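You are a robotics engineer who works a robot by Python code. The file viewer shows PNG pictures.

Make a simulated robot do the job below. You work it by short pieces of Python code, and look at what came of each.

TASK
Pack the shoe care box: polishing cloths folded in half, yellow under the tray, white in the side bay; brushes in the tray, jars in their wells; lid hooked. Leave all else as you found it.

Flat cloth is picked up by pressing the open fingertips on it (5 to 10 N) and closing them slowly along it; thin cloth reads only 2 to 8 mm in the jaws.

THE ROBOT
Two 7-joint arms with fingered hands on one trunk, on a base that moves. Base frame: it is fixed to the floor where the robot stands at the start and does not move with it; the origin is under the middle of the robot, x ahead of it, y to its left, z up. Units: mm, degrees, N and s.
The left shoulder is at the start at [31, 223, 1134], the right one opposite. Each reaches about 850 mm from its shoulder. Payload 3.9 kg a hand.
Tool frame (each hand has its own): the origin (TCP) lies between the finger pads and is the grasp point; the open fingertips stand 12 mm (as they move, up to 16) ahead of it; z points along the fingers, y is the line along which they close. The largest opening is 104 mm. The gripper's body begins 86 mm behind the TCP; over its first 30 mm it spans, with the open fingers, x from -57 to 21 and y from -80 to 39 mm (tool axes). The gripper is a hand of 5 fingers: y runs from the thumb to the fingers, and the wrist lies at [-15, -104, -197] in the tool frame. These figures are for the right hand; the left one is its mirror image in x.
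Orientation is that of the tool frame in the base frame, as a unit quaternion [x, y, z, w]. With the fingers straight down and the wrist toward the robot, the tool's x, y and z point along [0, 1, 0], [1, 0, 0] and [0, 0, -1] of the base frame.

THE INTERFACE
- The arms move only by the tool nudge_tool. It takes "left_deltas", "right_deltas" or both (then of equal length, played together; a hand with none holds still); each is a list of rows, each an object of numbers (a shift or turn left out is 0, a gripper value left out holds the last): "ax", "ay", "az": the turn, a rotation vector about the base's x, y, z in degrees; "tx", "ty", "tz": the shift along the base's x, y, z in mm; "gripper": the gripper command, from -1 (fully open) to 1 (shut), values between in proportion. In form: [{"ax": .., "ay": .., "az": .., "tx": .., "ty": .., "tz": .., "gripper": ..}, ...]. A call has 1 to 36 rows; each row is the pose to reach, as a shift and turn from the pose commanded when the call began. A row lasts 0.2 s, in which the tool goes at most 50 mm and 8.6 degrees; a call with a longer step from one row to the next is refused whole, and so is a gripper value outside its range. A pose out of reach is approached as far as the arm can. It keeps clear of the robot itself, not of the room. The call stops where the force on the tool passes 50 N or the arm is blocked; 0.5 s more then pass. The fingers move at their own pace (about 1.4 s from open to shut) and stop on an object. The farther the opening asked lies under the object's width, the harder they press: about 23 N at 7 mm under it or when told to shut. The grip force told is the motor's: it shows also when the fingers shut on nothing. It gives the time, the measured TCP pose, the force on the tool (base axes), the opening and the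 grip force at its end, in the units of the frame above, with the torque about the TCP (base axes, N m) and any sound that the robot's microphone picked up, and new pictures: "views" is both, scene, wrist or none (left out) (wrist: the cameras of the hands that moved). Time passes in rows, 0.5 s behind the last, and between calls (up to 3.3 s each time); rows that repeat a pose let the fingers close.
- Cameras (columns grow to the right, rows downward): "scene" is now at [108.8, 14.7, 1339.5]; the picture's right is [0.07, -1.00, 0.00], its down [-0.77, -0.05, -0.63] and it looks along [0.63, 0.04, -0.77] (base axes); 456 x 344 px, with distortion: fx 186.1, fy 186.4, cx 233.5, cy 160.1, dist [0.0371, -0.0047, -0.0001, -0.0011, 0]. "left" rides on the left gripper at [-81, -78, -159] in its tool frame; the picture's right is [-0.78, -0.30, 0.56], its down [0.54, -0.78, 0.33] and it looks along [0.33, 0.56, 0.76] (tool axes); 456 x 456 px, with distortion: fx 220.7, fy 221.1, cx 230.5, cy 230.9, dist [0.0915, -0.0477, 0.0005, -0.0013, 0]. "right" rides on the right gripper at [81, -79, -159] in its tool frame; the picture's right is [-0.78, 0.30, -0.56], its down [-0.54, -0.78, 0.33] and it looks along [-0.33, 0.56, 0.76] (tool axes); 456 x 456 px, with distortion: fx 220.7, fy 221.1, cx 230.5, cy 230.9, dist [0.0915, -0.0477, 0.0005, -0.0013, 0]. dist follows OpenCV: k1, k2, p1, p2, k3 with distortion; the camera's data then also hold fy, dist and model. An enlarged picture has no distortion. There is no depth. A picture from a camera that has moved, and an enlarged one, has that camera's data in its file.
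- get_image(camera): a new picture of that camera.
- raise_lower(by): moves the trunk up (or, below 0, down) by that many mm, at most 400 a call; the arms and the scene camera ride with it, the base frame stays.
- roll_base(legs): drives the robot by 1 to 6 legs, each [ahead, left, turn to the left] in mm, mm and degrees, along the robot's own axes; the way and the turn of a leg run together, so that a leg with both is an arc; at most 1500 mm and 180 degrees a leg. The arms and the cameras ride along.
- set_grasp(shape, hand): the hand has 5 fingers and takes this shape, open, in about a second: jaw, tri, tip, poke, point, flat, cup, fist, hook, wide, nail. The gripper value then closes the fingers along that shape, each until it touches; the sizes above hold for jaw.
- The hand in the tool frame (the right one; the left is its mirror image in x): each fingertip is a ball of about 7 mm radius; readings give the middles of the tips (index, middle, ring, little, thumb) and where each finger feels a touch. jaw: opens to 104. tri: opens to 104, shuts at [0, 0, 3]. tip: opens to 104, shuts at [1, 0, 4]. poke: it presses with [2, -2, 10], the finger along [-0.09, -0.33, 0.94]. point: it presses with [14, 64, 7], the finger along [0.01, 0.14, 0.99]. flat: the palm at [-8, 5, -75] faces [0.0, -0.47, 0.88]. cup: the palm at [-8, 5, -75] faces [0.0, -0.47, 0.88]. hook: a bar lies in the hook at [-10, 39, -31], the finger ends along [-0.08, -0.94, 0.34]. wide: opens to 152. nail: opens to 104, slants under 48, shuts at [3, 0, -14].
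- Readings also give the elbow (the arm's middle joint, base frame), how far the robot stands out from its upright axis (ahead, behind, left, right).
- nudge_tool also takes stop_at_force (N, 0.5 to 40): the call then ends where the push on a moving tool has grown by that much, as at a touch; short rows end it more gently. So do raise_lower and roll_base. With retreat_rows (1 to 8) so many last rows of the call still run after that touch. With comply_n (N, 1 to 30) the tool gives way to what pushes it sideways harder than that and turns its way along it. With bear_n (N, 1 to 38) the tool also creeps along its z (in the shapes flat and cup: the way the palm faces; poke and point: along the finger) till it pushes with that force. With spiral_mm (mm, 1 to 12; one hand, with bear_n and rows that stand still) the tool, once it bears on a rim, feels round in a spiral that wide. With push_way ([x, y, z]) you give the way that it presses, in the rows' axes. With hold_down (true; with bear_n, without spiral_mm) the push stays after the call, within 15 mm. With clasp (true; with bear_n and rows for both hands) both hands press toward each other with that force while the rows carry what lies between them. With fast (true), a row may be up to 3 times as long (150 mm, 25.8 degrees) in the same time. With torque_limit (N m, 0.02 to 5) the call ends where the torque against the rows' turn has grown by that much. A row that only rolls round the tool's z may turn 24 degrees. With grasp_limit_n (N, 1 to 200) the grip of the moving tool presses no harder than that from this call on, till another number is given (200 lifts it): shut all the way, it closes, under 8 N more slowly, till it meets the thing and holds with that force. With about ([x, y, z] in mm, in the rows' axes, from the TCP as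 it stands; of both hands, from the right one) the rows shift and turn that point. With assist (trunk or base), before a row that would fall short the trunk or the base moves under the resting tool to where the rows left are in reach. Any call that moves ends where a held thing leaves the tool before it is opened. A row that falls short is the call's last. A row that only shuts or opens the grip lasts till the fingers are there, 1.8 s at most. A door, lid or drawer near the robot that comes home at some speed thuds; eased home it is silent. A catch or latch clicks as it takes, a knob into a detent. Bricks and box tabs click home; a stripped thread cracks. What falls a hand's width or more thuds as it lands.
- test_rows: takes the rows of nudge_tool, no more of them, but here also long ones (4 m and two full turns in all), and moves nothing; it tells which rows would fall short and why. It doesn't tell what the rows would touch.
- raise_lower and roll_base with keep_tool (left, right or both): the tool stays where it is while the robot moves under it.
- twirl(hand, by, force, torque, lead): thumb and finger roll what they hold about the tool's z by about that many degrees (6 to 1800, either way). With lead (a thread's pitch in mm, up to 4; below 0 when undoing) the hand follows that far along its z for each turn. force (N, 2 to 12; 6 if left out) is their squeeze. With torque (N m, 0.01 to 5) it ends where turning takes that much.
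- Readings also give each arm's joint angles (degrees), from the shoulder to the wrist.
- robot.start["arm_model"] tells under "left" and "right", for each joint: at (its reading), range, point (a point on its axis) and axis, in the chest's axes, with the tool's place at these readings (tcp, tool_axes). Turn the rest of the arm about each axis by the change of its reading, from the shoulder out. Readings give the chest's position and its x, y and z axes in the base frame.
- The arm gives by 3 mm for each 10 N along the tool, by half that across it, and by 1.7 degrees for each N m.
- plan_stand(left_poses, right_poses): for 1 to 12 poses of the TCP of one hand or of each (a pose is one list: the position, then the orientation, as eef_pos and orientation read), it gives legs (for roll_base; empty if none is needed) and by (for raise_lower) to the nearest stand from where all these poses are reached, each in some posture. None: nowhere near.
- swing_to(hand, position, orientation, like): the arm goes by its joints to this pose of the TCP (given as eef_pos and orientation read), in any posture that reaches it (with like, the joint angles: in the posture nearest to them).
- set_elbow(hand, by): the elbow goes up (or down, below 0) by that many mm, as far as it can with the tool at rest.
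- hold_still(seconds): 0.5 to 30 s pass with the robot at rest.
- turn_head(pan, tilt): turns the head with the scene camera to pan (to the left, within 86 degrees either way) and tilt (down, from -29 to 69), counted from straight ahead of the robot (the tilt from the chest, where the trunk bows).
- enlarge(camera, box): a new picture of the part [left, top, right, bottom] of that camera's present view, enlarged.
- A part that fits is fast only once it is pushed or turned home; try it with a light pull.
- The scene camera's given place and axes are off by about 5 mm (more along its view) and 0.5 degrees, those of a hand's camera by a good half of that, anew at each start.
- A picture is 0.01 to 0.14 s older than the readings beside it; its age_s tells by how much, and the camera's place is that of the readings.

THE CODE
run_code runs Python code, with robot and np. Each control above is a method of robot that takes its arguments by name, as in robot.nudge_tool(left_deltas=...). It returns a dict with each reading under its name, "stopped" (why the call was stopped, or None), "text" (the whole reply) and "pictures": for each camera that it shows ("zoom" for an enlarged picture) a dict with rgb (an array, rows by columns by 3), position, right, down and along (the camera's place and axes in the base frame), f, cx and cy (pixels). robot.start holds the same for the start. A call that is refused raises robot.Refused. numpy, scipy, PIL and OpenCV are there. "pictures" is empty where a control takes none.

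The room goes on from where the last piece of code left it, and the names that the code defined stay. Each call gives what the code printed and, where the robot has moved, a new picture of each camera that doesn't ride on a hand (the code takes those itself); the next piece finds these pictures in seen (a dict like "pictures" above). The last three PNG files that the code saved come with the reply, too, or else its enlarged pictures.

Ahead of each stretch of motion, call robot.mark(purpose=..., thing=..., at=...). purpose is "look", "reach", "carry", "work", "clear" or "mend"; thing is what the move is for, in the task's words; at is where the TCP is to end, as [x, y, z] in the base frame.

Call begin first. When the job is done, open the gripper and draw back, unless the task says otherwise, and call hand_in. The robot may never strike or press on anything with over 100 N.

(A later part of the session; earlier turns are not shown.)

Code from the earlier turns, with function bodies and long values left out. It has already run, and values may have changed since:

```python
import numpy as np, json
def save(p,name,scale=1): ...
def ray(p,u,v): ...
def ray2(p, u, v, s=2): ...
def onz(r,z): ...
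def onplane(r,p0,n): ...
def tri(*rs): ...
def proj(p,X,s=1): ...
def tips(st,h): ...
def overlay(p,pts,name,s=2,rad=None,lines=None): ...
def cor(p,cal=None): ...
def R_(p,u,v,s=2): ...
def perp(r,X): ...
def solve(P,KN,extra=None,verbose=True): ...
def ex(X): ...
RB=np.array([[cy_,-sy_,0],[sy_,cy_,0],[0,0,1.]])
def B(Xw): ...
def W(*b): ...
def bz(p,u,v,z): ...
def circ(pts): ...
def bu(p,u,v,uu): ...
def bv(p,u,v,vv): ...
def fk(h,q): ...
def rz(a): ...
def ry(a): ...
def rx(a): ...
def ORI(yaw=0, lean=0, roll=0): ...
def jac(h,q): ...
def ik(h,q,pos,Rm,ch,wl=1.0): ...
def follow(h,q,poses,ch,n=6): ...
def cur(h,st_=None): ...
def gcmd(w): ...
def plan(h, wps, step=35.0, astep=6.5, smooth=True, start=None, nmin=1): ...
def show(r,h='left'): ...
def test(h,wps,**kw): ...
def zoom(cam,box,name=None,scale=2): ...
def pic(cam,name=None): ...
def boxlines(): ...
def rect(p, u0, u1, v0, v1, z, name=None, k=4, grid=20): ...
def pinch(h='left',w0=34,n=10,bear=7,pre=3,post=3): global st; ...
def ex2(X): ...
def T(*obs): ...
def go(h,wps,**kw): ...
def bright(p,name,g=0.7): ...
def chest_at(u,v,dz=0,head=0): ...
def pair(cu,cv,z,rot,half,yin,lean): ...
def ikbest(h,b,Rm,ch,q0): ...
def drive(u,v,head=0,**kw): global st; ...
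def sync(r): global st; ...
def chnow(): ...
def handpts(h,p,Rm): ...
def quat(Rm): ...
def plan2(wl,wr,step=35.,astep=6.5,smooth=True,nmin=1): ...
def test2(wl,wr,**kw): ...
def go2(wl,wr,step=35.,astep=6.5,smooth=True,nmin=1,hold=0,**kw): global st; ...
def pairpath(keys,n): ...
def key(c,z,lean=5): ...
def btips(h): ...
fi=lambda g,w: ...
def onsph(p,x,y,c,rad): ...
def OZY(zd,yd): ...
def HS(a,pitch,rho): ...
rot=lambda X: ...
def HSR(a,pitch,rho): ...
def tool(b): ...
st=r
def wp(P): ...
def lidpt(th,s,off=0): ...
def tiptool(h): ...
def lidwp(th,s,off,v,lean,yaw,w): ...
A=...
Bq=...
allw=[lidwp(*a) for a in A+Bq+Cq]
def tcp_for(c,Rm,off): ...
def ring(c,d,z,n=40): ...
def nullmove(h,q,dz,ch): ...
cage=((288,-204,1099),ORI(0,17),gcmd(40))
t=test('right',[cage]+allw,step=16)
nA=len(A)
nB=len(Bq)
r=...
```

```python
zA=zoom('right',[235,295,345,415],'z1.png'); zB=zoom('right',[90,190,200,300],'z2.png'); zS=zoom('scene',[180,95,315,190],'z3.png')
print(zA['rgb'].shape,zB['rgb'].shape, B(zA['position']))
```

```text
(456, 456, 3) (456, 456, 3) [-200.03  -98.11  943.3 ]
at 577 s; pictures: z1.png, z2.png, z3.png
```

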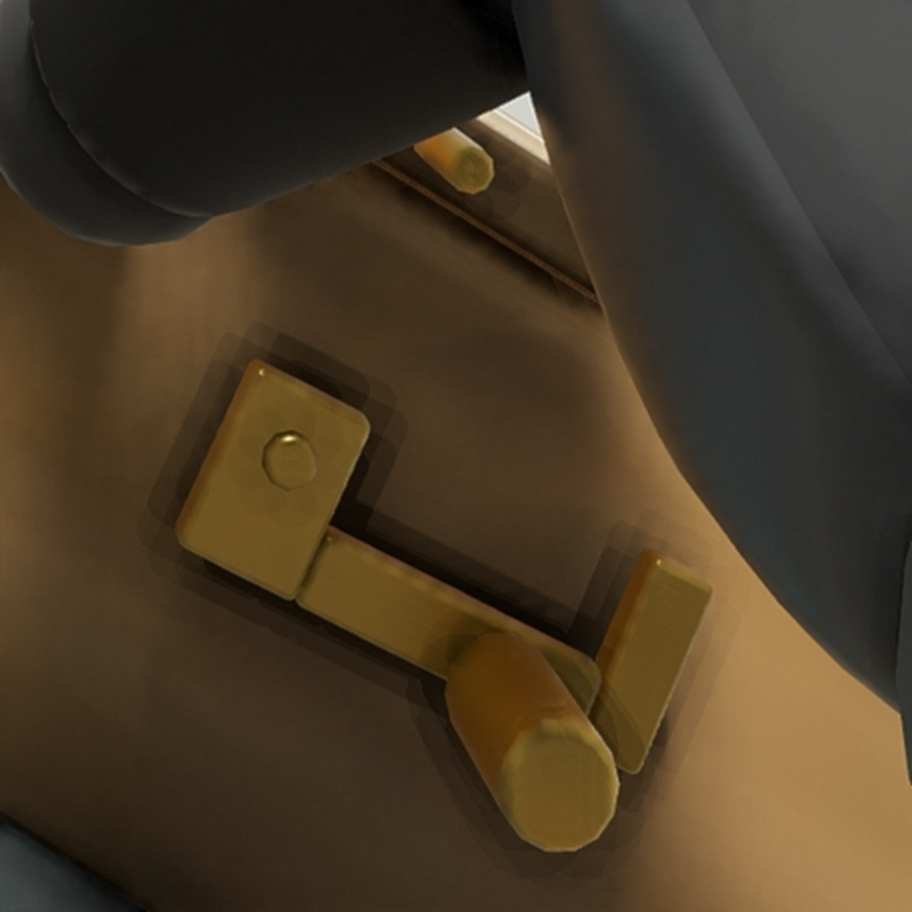

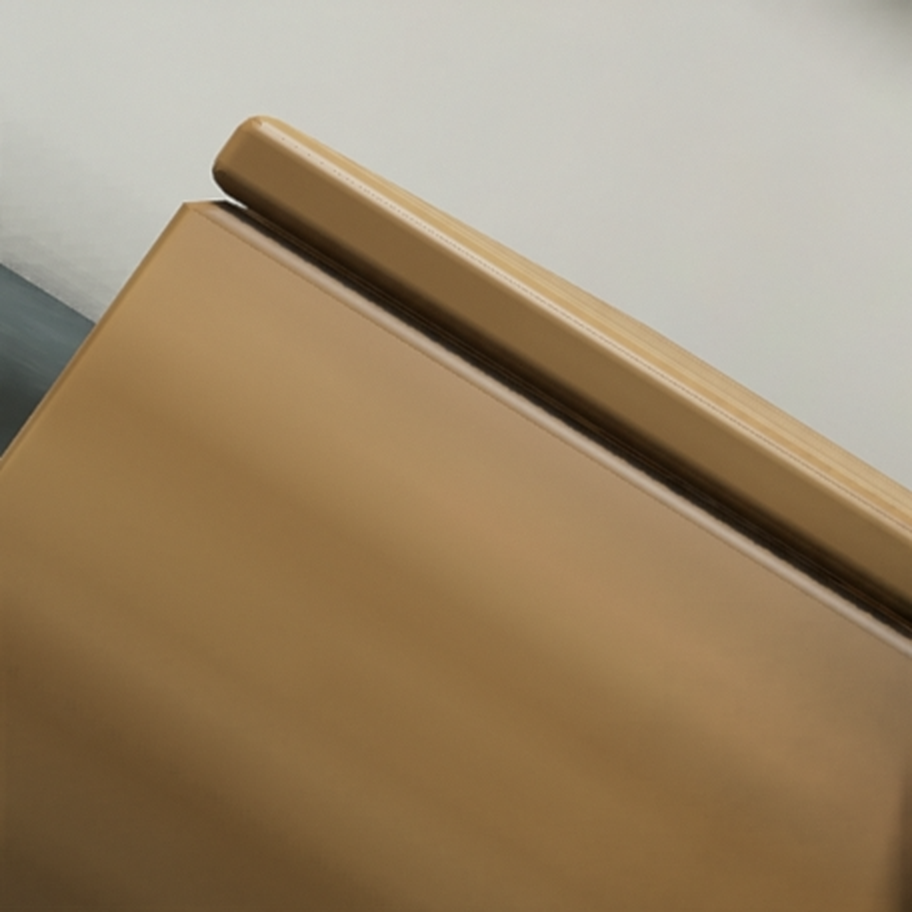

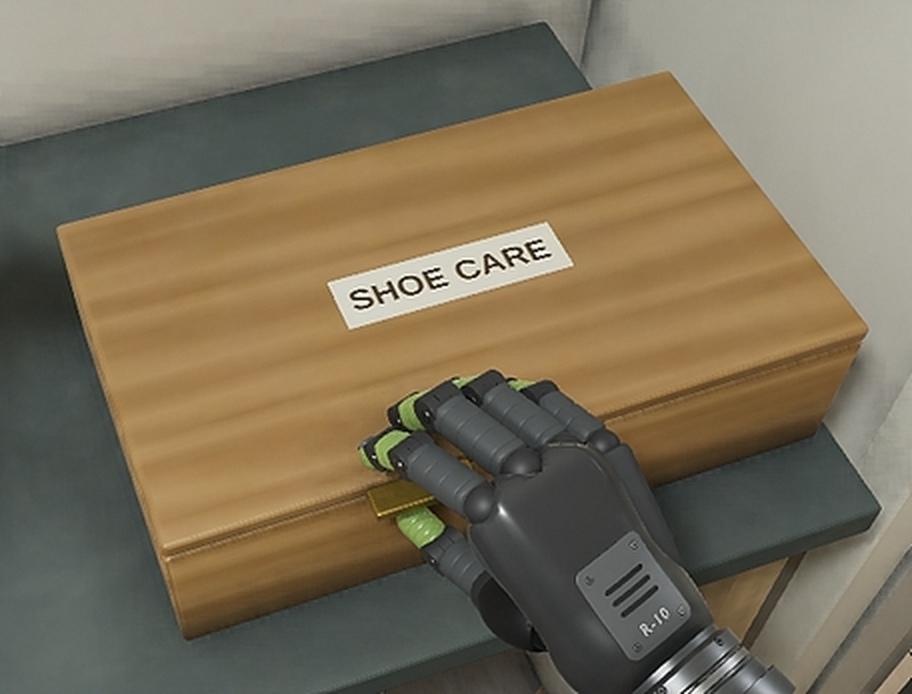

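```python
for nm,(x,y),us in [('pivot',(289,459),(-8,-10)),('knob end',(561,788),(-28,-32,-36)),('knob base',(497,685),(-8,-10)),('pin end',(474,170),(-12,-16)),('pin base',(432,138),(0,2)),
   ('nose tipL',(658,558),(-8,)),('nose tipR',(712,588),(-8,)),('nose rootR',(637,773),(-8,)),('nose inner',(600,690),(-8,)),('arm top0',(333,535),(-8,)),('arm bot0',(302,603),(-8,)),('arm topend',(600,668),(-8,)),
   ('plate1',(262,368),(-8,)),('plate2',(370,420),(-8,)),('plate3',(296,598),(-8,)),('plate4',(183,545),(-8,)),('rim',(500,238),(2,))]:
    print(nm,[bu(zA,x,y,u).round(1) for u in us])
for nm,(x,y) in [('rim',(400,330)),('lid bottom',(400,295)),('lid top',(400,220)),('rim2',(800,578)),('lid bottom2',(800,540)),('lid top2',(800,452))]:
    print(nm,bu(zB,x,y,0.5).round(1))
```

```text
pivot [array([  -8. , -180. ,  899.5]), array([ -10. , -179.2,  900. ])]
knob end [array([ -28. , -209.4,  892.2]), array([ -32. , -206.9,  893.4]), array([ -36. , -204.5,  894.6])]
knob base [array([  -8. , -210.6,  891.4]), array([ -10. , -209.5,  892. ])]
pin end [array([ -12. , -180.6,  935.7]), array([ -16. , -179. ,  935.9])]
pin base [array([  -0. , -179.7,  935.6]), array([   2. , -180.4,  935.5])]
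nose tipL [array([  -8. , -219.3,  911.2])]
nose tipR [array([  -8. , -225.9,  911.6])]
nose rootR [array([  -8. , -227.8,  891.5])]
nose inner [array([  -8. , -220.4,  896.6])]
arm top0 [array([  -8. , -188. ,  895.4])]
arm bot0 [array([  -8. , -188.6,  887.9])]
arm topend [array([  -8. , -219.3,  898.5])]
plate1 [array([  -8. , -172.8,  905.9])]
plate2 [array([  -8. , -185.5,  907.4])]
plate3 [array([  -8. , -187.8,  888. ])]
plate4 [array([  -8. , -174.7,  886.4])]
rim [array([   2. , -192.7,  930.1])]
rim [  0.5 -28.9 927.8]
lid bottom [  0.5 -26.7 930.9]
lid top [  0.5 -22.  937.8]
rim2 [  0.5 -80.3 928.1]
lid bottom2 [  0.5 -78.  931.5]
lid top2 [  0.5 -72.8 939.6]
at 577 s; pictures: none, as the robot has not moved
```

```python
PV=np.array([-180.,899.5]); RK=31.
def thumbwp(c,yaw,lean,w):
    Rm=ORI(yaw,lean); return (tcp_for(c,Rm,(-0.3,-(8.7+w/2),2.7)),Rm,gcmd(w))
def arcpt(a,u=-21,r=RK): 
    a=np.radians(a); return (u,PV[0]-r*np.cos(a),PV[1]+r*np.sin(a))
app=[thumbwp((-22,-130,905),18,65,52),thumbwp((-27,-160,884),15,69,76),thumbwp((-25,-188,872),12,72,80),thumbwp(arcpt(-52,-22),12,72,80)]
arc=[thumbwp(arcpt(a),12,72,80) for a in range(-40,53,10)]
for w in app+arc: print(np.round(w[0],1))
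t=test('right',app,step=14); t=test('right',app+arc,step=14)
q=st['right_joint angles']
print(follow('right',q,[(str(i),w[0],w[1]) for i,w in enumerate(app+arc[::3])],chnow()))
```

```text
[ -10.5 -125.9  937.6]
[ -13.3 -156.   928.6]
[ -12.9 -185.1  919.2]
[  -9.9 -196.2  922.2]
[  -8.9 -200.9  926.7]
[  -8.9 -204.   931.2]
[  -8.9 -206.2  936. ]
[  -8.9 -207.6  941.3]
[  -8.9 -208.1  946.7]
[  -8.9 -207.6  952. ]
[  -8.9 -206.2  957.3]
[  -8.9 -204.   962.2]
[  -8.9 -200.9  966.6]
[  -8.9 -197.   970.4]
7 rows: ['every row is in reach', 'right fingertips at the last pose, as now bent (base frame): [[443.0, 98.0, 941.0], [448.0, 82.0, 940.0], [449.0, 65.0, 942.0], [444.0, 47.0, 948.0], [431.0, 88.0, 901.0]]']
11 rows: ['every row is in reach', 'right fingertips at the last pose, as now bent (base frame): [[444.0, 97.0, 989.0], [449.0, 81.0, 988.0], [450.0, 64.0, 990.0], [445.0, 46.0, 996.0], [432.0, 87.0, 950.0]]']
0          err   0.0 q [  62   44 -119  119  -77  -66  127] elbow [-302. -466. 1073.] wrist [-213. -218.  924.]
1          err   0.0 q [  59   46 -120  115  -83  -71  132] elbow [-316. -469. 1068.] wrist [-219. -237.  899.]
2          err   0.0 q [  58   47 -120  111  -87  -75  136] elbow [-325. -471. 1064.] wrist [-221. -255.  879.]
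3          err   0.0 q [  59   48 -120  110  -87  -74  138] elbow [-329. -475. 1070.] wrist [-218. -266.  882.]
4          err   0.0 q [  59   49 -120  111  -87  -74  138] elbow [-331. -478. 1075.] wrist [-217. -270.  886.]
5          err   0.0 q [  61   51 -119  113  -86  -72  138] elbow [-338. -485. 1085.] wrist [-217. -277.  901.]
6          err   0.0 q [  63   52 -119  116  -85  -71  137] elbow [-341. -489. 1093.] wrist [-217. -276.  917.]
7          err   0.0 q [  63   52 -118  119  -83  -71  134] elbow [-339. -489. 1095.] wrist [-217. -267.  930.]
[  63.45   52.16 -118.44  119.02  -82.97  -70.51  133.8 ]
at 577 s; pictures: scene
```

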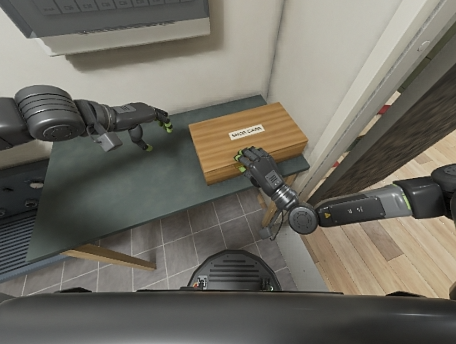

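```python
robot.mark(purpose='reach',thing='lid hook',at=[float(x) for x in W(app[-1][0])])
r=go('right',app,step=12)
print(btips('right'), st['right_fingertips'])
p2=pic('right','r.png'); zA2=zoom('right',[150,260,260,380],'z1.png'); zS=zoom('scene',[230,135,310,195],'z3.png')
```

```text
right B [  -8.8 -195.1  922.1] z [ 0.93  0.2  -0.31] y [0.3  0.06 0.95] F [-0.5  0.7  1. ] w 81.8 gf 0.1 elbow [-326. -465. 1071.] q [  59   48 -120  112  -86  -76  137] stop: None
    right joints allow a turn about the tool's z of: [200.0, -250.0]
    stops so far: 1
[[   7. -185.  966.]
 [  12. -202.  966.]
 [  12. -220.  967.]
 [   1. -237.  972.]
 [ -21. -198.  876.]] [[6.5, 47.0, 3.6], [-11.3, 47.5, 4.0], [-28.2, 47.4, 0.2], [-42.7, 47.5, -14.8], [-0.3, -48.0, 2.6]]
at 579 s; pictures: scene, r.png, z1.png, z3.png
```

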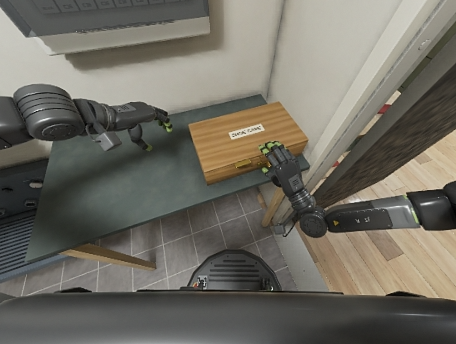

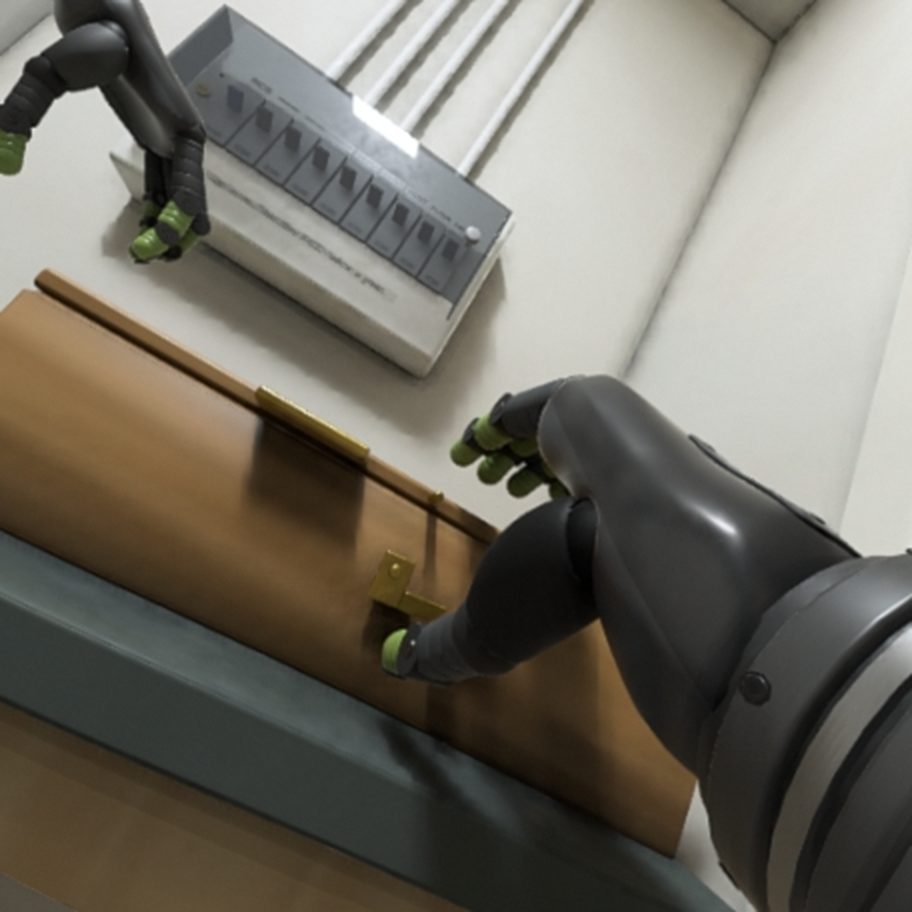

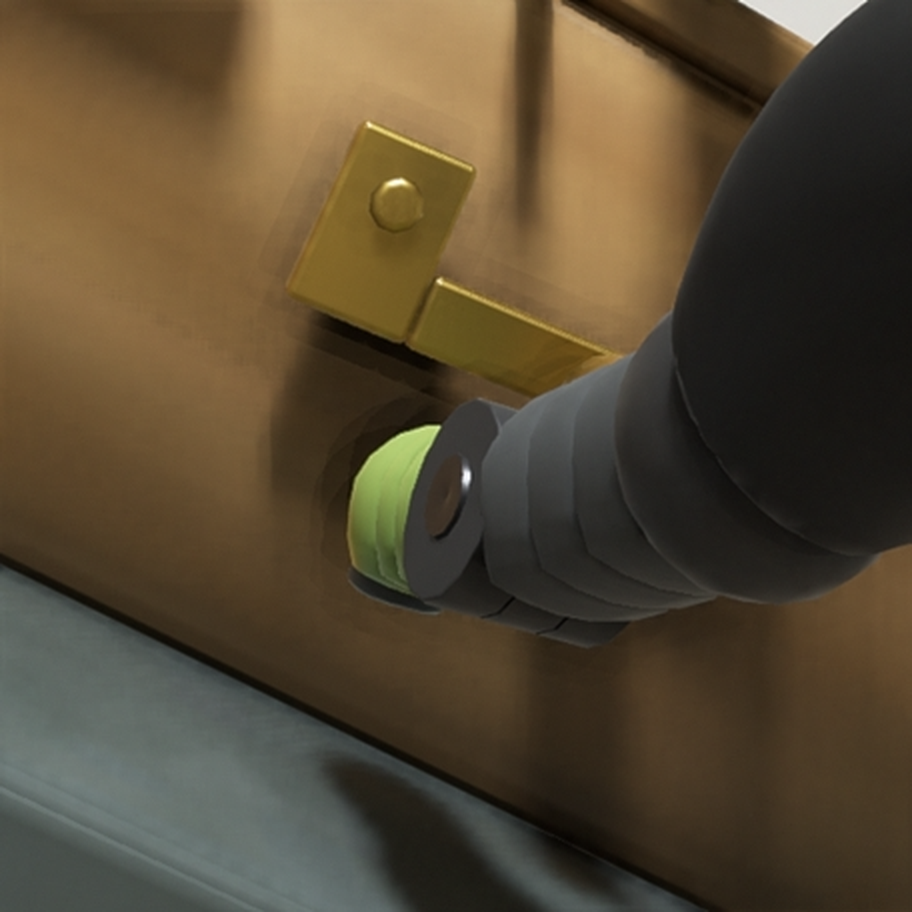

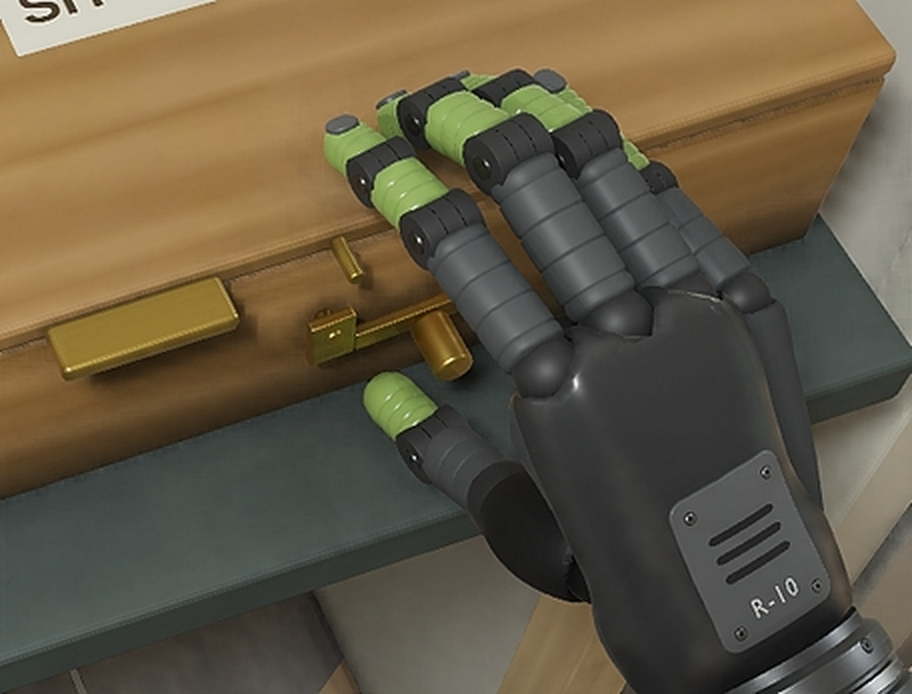

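```python
print('pivot',T((zA,289,459),(zA2,397,204)), T((zA,289,459),(zA2,397,204),(zS,335,335)))
print('knob end',T((zA,561,788),(zS,453,365)))
print('pin end',T((zA,474,170),(zS,358,277)), T((zA,474,170),(p2,440,497)))
print('thumb',T((zA2,425,505),(zS,388,398)), B(tips(st,'right')[4]))
print('pivot plane',[bu(zA2,397,204,u).round(1) for u in (-8,-10,-12)])
print('pivot plane S',[bu(zS,335,335,u).round(1) for u in (-8,-10,-12)])
print('knob S',[bu(zS,453,365,u).round(1) for u in (-24,-28,-32)])
print('thumb S',[bz(zS,388,398,z).round(1) for z in (876,)])
```

```text
pivot (array([  -7.2, -181.4,  900.3]), array([1.4, 1.4])) (array([  -7. , -181.1,  900.2]), array([1.2, 1.6, 0.5]))
knob end (array([ -22.5, -212.2,  890.5]), array([0.4, 0.4]))
pin end (array([ -11.7, -180.7,  935.6]), array([0., 0.])) (array([ -12.1, -181.7,  936.6]), array([1.4, 1.4]))
thumb (array([ -19.4, -196.2,  877. ]), array([1.3, 1.3])) [ -20.87 -197.86  875.65]
pivot plane [array([  -8. , -182.2,  901.3]), array([ -10. , -181.9,  901.3]), array([ -12. , -181.7,  901.2])]
pivot plane S [array([  -8. , -179.9,  902. ]), array([ -10. , -178.5,  905.6]), array([ -12. , -177.2,  909.2])]
knob S [array([ -24. , -210.5,  893.8]), array([ -28. , -207.2,  901.6]), array([ -32. , -203.8,  909.4])]
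thumb S [array([ -18.8, -195.3,  876. ])]
at 579 s; pictures: none, as the robot has not moved
```

```python
PV=np.array([-182.5,899.3]); RK=32.3
arc=[thumbwp(arcpt(a,-19.5,RK),12,72,80) for a in (-42,-32,-20,-8,4,16,28,40,50)]
robot.mark(purpose='work',thing='lid hook',at=[float(x) for x in W(arc[-1][0])])
r=go('right',arc,step=4.5,stop_at_force=5)
print(B(tips(st,'right')[4]))
p2=pic('right','r.png'); zA3=zoom('right',[150,260,260,380],'z1.png'); zS=zoom('scene',[230,135,310,195],'z3.png')
```

```text
right B [  -7.2 -200.6  971.3] z [ 0.93  0.19 -0.31] y [0.3  0.06 0.95] F [ 0.  -0.8 -1.7] w 79.8 gf 0.0 elbow [-337. -483. 1102.] q [  64   53 -120  120  -83  -72  134] stop: None
    right_touch: [-, -, -, -, [5.6, -44.7, 1.8]]
    right joints allow a turn about the tool's z of: [190.0, -260.0]
    stops so far: 1
[ -19.06 -204.13  924.41]
at 582 s; pictures: scene, r.png, z1.png, z3.png
```

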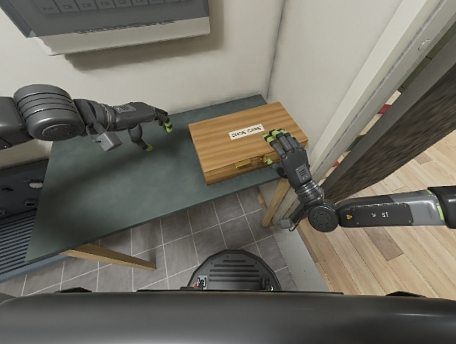

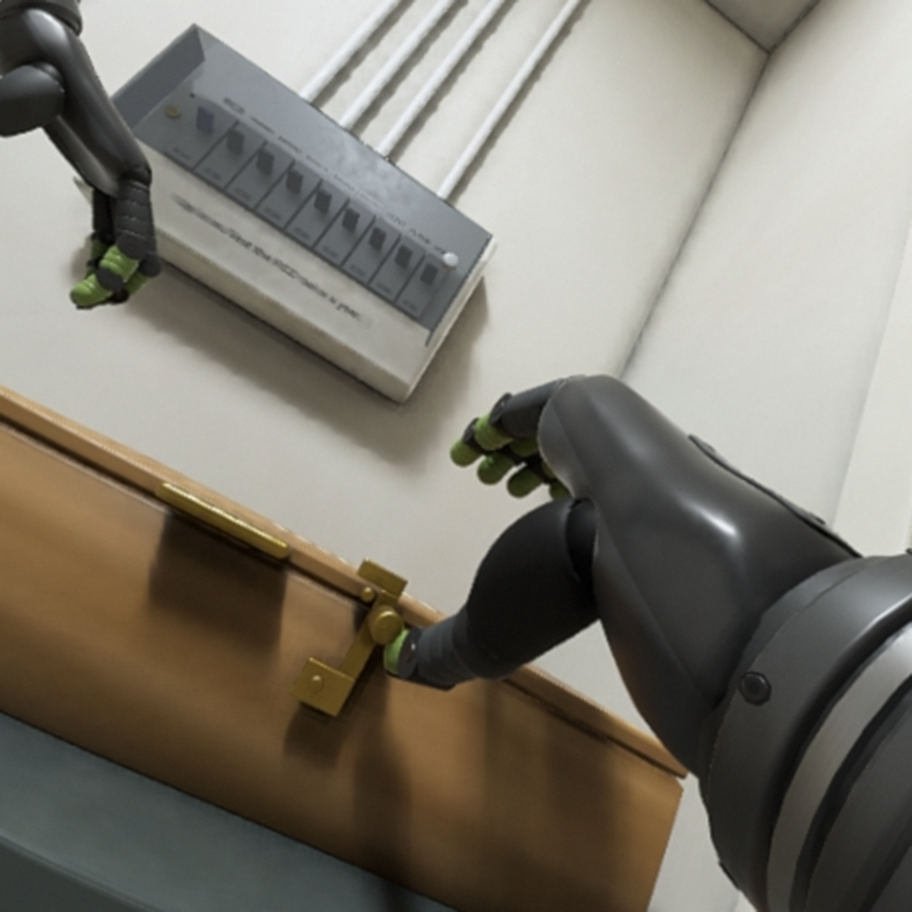

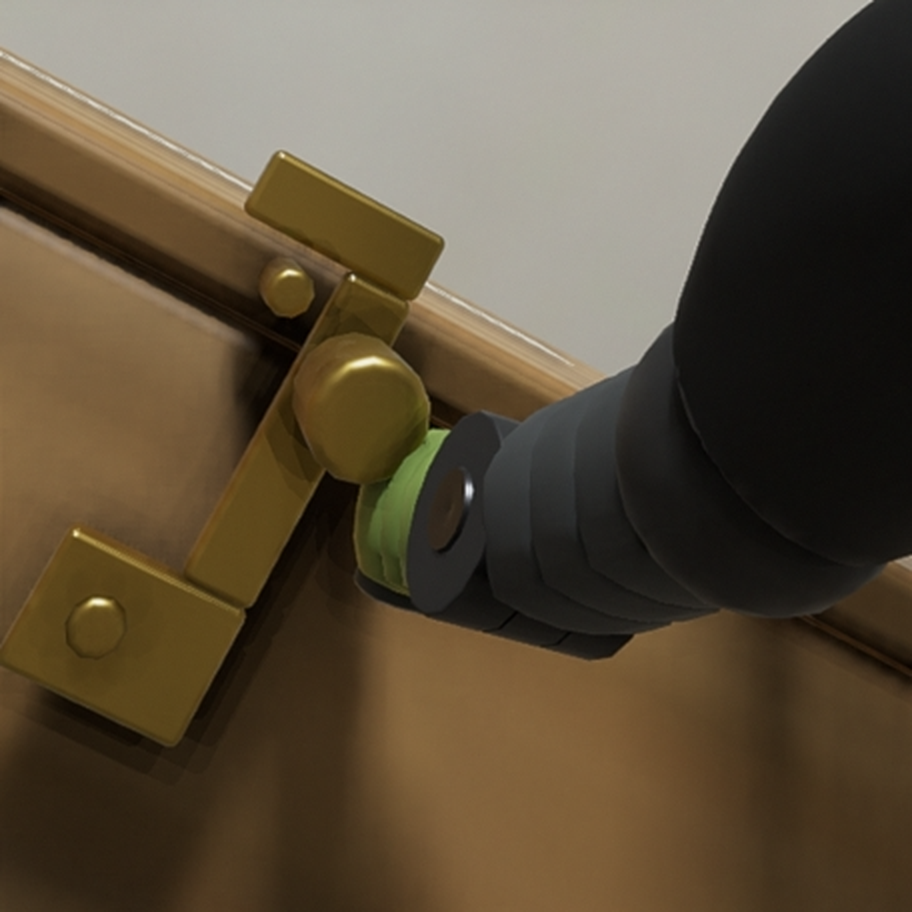

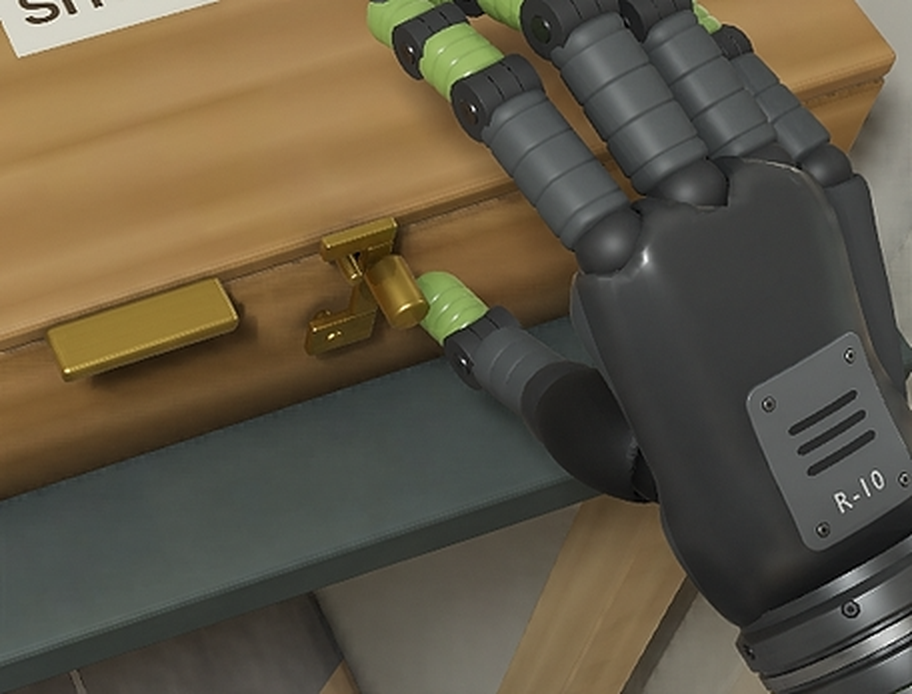

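```python
P=lambda x,y,u=-7: bu(zA3,x,y,u)
a0,a1=P(187,577),P(350,277); print('arm inner edge',a0.round(1),a1.round(1),np.degrees(np.arctan2(a1[2]-a0[2],-(a1[1]-a0[1]))))
a0,a1=P(246,606),P(410,303); print('arm outer edge',a0.round(1),a1.round(1),np.degrees(np.arctan2(a1[2]-a0[2],-(a1[1]-a0[1]))))
n0,n1=P(280,153),P(442,241); print('nose top',n0.round(1),n1.round(1),np.degrees(np.arctan2(n0[2]-n1[2],(n0[1]-n1[1]))))
print('nose lower tip',P(247,207).round(1),'pivot',P(95,627).round(1),'pin',P(289,291,-12).round(1),'knob',P(365,420,-23).round(1))
l0,l1=P(0,108,2),P(900,630,2); print('lid edge',l0.round(1),l1.round(1))
print(st['right_contact_force'],st['text'][:800])
```

```text
arm inner edge [  -7.  -187.   908.5] [  -7.  -186.8  941.1] 90.44307172101823
arm outer edge [  -7.  -193.8  908.5] [  -7.  -193.8  941.7] 89.91925790015243
nose top [  -7.  -173.8  948.7] [  -7.  -193.7  948.8] -0.2430275462028431
nose lower tip [  -7.  -173.6  942.3] pivot [  -7.  -181.4  900.8] pin [ -12.  -181.3  937.2] knob [ -23.  -192.7  930.8]
lid edge [   2.  -145.9  938.9] [   2.  -264.4  935.4]
[0.1, -0.8, -1.7] time: 582.3
left_eef_pos: [523.6, 385.5, 1009.3]
left_orientation: [0.935, 0.345, 0.03, 0.082]
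left_contact_force: [0.0, 0.2, -0.5]
left_ft_torque: [0.0, 0.02, -0.01]
left_grip_width: 59.7
left_grasp_force: 0.0
left_shape: jaw
left_fingertips: [[-6.0, 36.9, 3.3], [10.4, 36.9, 4.2], [28.4, 37.9, 0.1], [42.2, 40.4, -11.9], [0.4, -37.8, 2.8]]
left_joint angles: [116.2, 73.2, -122.9, 127.5, 68.1, -35.2, 30.4]
left_elbow: [312.5, 761.4, 1242.8]
right_eef_pos: [437.3, 84.5, 971.3]
right_orientation: [0.479, 0.651, 0.474, 0.349]
right_contact_force: [0.1, -0.8, -1.7]
right_ft_torque: [-0.06, -0.02, -0.01]
right_grip_width: 79.8
right_grasp_force: 0.0
right_shape: jaw
right_fingertips: [[6.5, 47.0, 3.6], [-11.3, 47.5, 4.0], [-28.2, 47.4, 0.2], [-42.7, 47.5, -14.8], [-1.0, -48.4, 2.7]]
right_touch:
at 582 s; pictures: none, as the robot has not moved
```

```python
print('left elbow',B(st['left_elbow']).round(), 'left tcp',B(st['left_eef_pos']).round())
wr=[thumbwp((-27,-210,921),12,72,80),thumbwp((-55,-216,926),13,70,84),((-85,-205,1030),ORI(18,58),-1.0)]
wl=[((85,110,1030),ORI(-55,12),None),((20,150,1065),ORI(-52,20),-1.0)]
follow('right',st['right_joint angles'],[(str(i),w[0],w[1]) for i,w in enumerate(wr)],chnow())
follow('left',st['left_joint angles'],[(str(i),w[0],w[1]) for i,w in enumerate(wl)],chnow())
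t=test('right',wr,step=18); t=test('left',wl,step=18)
```

```text
left elbow [ -66.  485. 1243.] left tcp [ 108.   91. 1009.]
0          err   0.0 q [  64   54 -120  119  -84  -71  136] elbow [-346. -493. 1100.] wrist [-223. -277.  928.]
1          err   0.0 q [  66   59 -122  124  -86  -69  135] elbow [-371. -503. 1114.] wrist [-249. -286.  942.]
2          err   0.0 q [  78   76 -123  143  -73  -46  128] elbow [-451. -519. 1170.] wrist [-288. -297. 1043.]
0          err   0.0 q [ 120   83 -122  135   71  -39   26] elbow [-111.  509. 1228.] wrist [   7.  231. 1202.]
1          err  20.9 q [ 117  104 -110  144   85  -43   10] elbow [-214.  547. 1175.] wrist [ -51.  295. 1219.]
7 rows: ['every row is in reach', 'right fingertips at the last pose, as now bent (base frame): [[383.0, 89.0, 1068.0], [390.0, 74.0, 1068.0], [394.0, 57.0, 1070.0], [389.0, 38.0, 1079.0], [339.0, 62.0, 988.0]]']
7 rows: ['left hand would fall short: row 6, 7 (row 6: joint 4 at its end (1 is at the shoulder); short by 11.0 mm and 1.0 degrees; the last pose is in reach with the trunk moved by -150.0 mm; with assist the robot looks for a place from which the rows are in reach)', 'left fingertips at the last pose, as now bent (base frame): [[450.0, 406.0, 1074.0], [463.0, 417.0, 1074.0], [474.0, 430.0, 1078.0], [484.0, 441.0, 1090.0], [406.0, 461.0, 1049.0]]']
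at 582 s; pictures: scene
```

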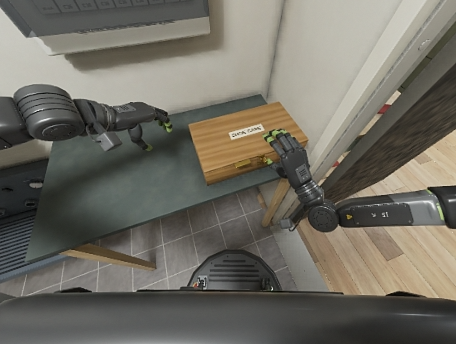

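```python
wr=[thumbwp((-27,-210,921),12,72,80),thumbwp((-55,-216,926),13,70,84),((-105,-205,1010),ORI(18,62),-1.0)]
wl=[((102,100,1012),ORI(-55,11),None),((94,115,1020),ORI(-55,13),None),((80,145,1035),ORI(-54,17),-1.0)]
follow('right',st['right_joint angles'],[(str(i),w[0],w[1]) for i,w in enumerate(wr)],chnow())
follow('left',st['left_joint angles'],[(str(i),w[0],w[1]) for i,w in enumerate(wl)],chnow())
ok=test2(wl,wr,step=14)
o,_=plan2(wl,wr,14,6.5,True,1)
for row in o['right_deltas']: print((RB.T@np.array([row['tx'],row['ty'],row['tz']])).round(1),round(row['gripper'],2))
```

```text
0          err   0.0 q [  64   54 -120  119  -84  -71  136] elbow [-346. -493. 1100.] wrist [-223. -277.  928.]
1          err   0.0 q [  66   59 -122  124  -86  -69  135] elbow [-371. -503. 1114.] wrist [-249. -286.  942.]
2          err   0.0 q [  72   75 -127  140  -87  -54  133] elbow [-452. -517. 1158.] wrist [-308. -297. 1008.]
0          err   0.0 q [ 117   78 -123  131   68  -36   29] elbow [ -89.  495. 1237.] wrist [  25.  219. 1187.]
1          err   0.0 q [ 119   83 -123  133   70  -36   24] elbow [-114.  511. 1224.] wrist [  14.  239. 1190.]
2          err   0.0 q [ 120   95 -121  137   75  -37   14] elbow [-166.  535. 1194.] wrist [  -9.  276. 1194.]
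9 rows: ['every row is in reach']
[-7.4 -6.4 -3.1] -0.54
[-18.6 -10.2  -1.3] -0.57
[-31.5 -11.9   2.6] -0.61
[-42.9 -10.8   6.7] -0.67
[-54.2  -9.7  11.6] -0.74
[-65.3  -8.5  17.2] -0.8
[-76.3  -7.2  23.6] -0.87
[-87.1  -5.9  30.8] -0.93
[-97.8  -4.4  38.7] -1.0
at 582 s; pictures: scene
```

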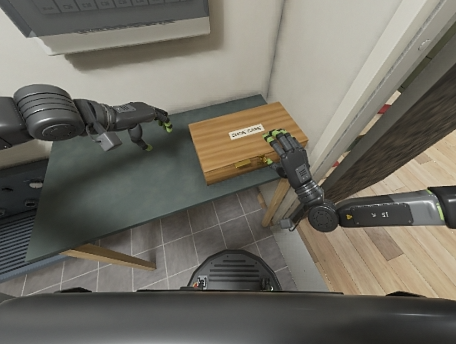

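```python
robot.mark(purpose='clear',thing='shoe care box',at=[float(x) for x in W(wr[-1][0])])
r=go2(wl,wr,step=14)
print(r['left_grip_width'],r['right_grip_width'])
p2=pic('right','r.png'); zS=zoom('scene',[180,95,315,190],'z3.png')
c=proj(cor(p2),W(-8,-183,922),1); print(c)
zA4=zoom('right',[c[0]-40,c[1]-40,c[0]+40,c[1]+40],'z1.png')
```

```text
left B [  80.5  145.2 1035.5] z [ 0.17 -0.24 -0.96] y [ 0.56 -0.78  0.29] F [0.3 0.7 0.3] w 96.1 gf 0.0 elbow [-156.  538. 1197.] q [ 119   93 -120  136   76  -37   15] stop: None
    left joints allow a turn about the tool's z of: [200.0, -20.0]
    right joints allow a turn about the tool's z of: [10.0, -60.0]
    stops so far: 1
right B [-105.3 -205.3 1010. ] z [ 0.84  0.27 -0.47] y [0.45 0.15 0.88] F [ 0.4 -0.1  0.4] w 97.8 gf 0.1 elbow [-456. -511. 1160.] q [  69   76 -125  141  -88  -54  133]
96.1 97.8
[167.54 316.1 ]
at 587 s; pictures: scene, r.png, z3.png, z1.png
```

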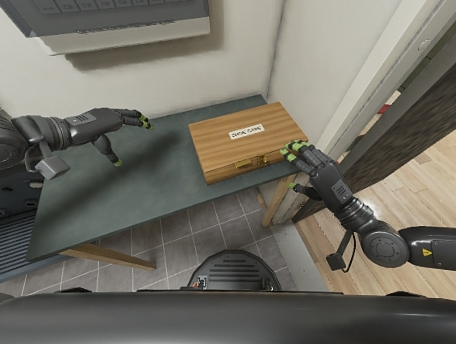

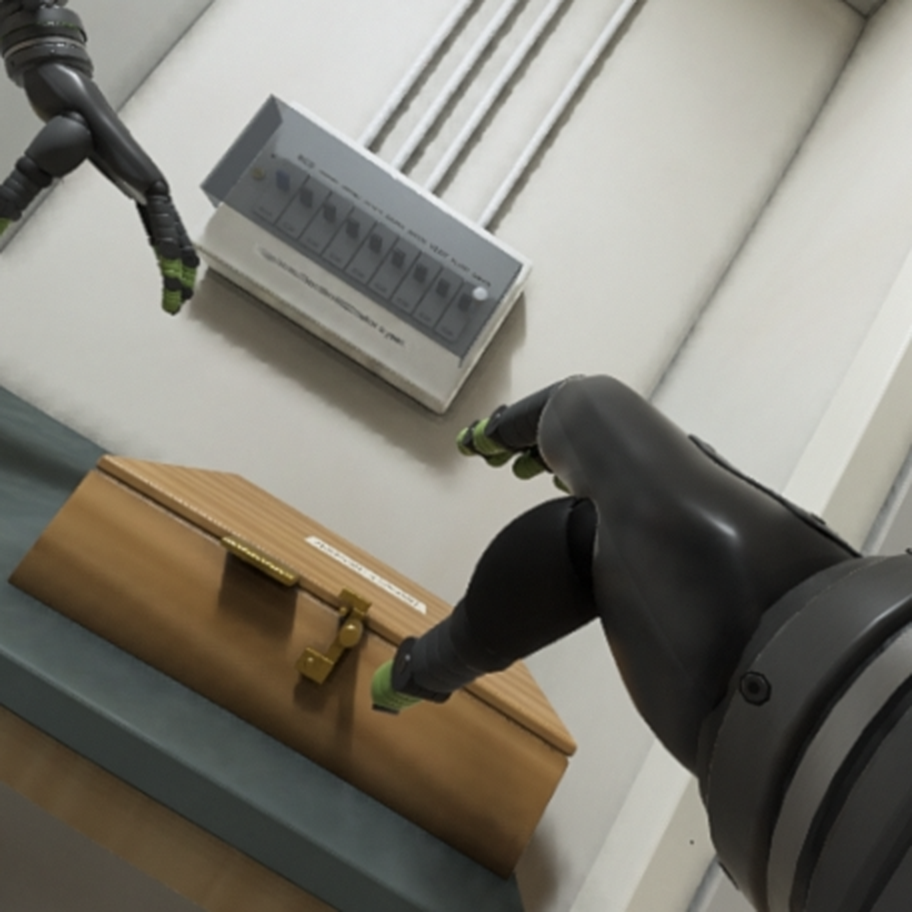

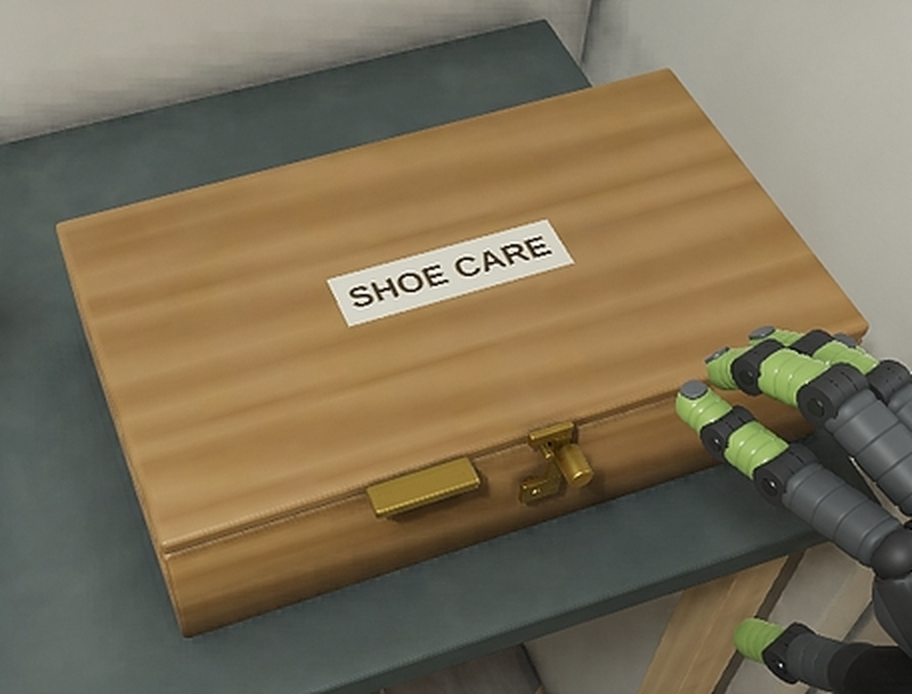

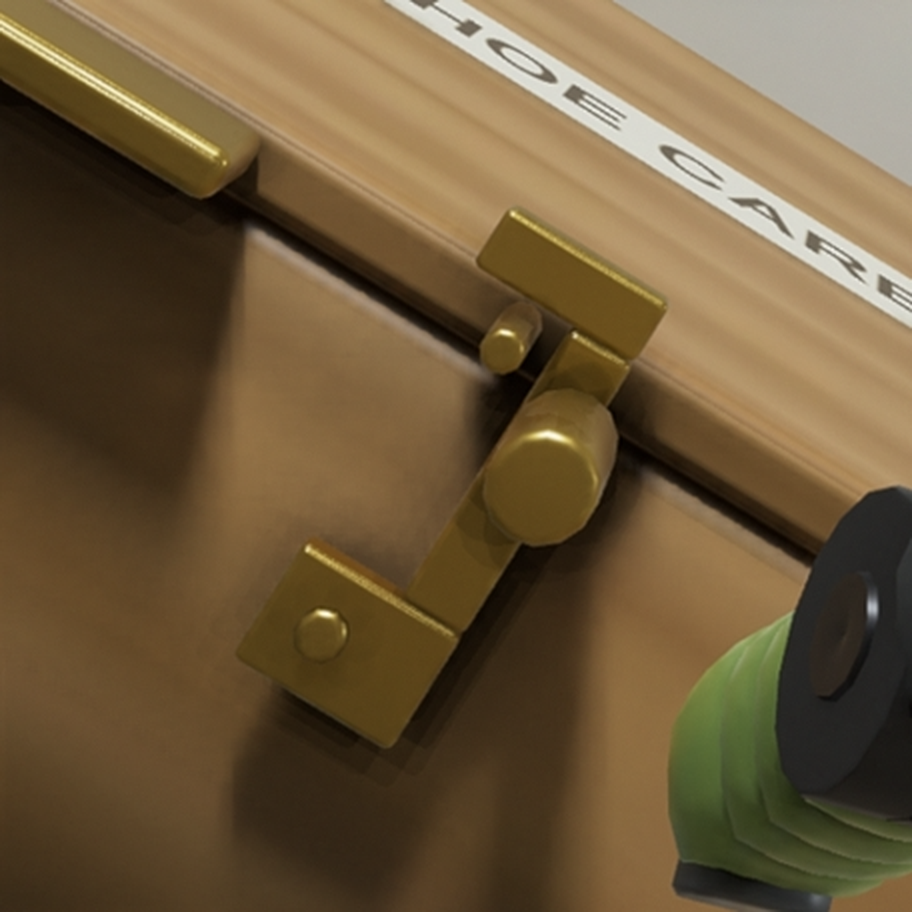

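Request:
hand_in()

```text
Handed in.
```

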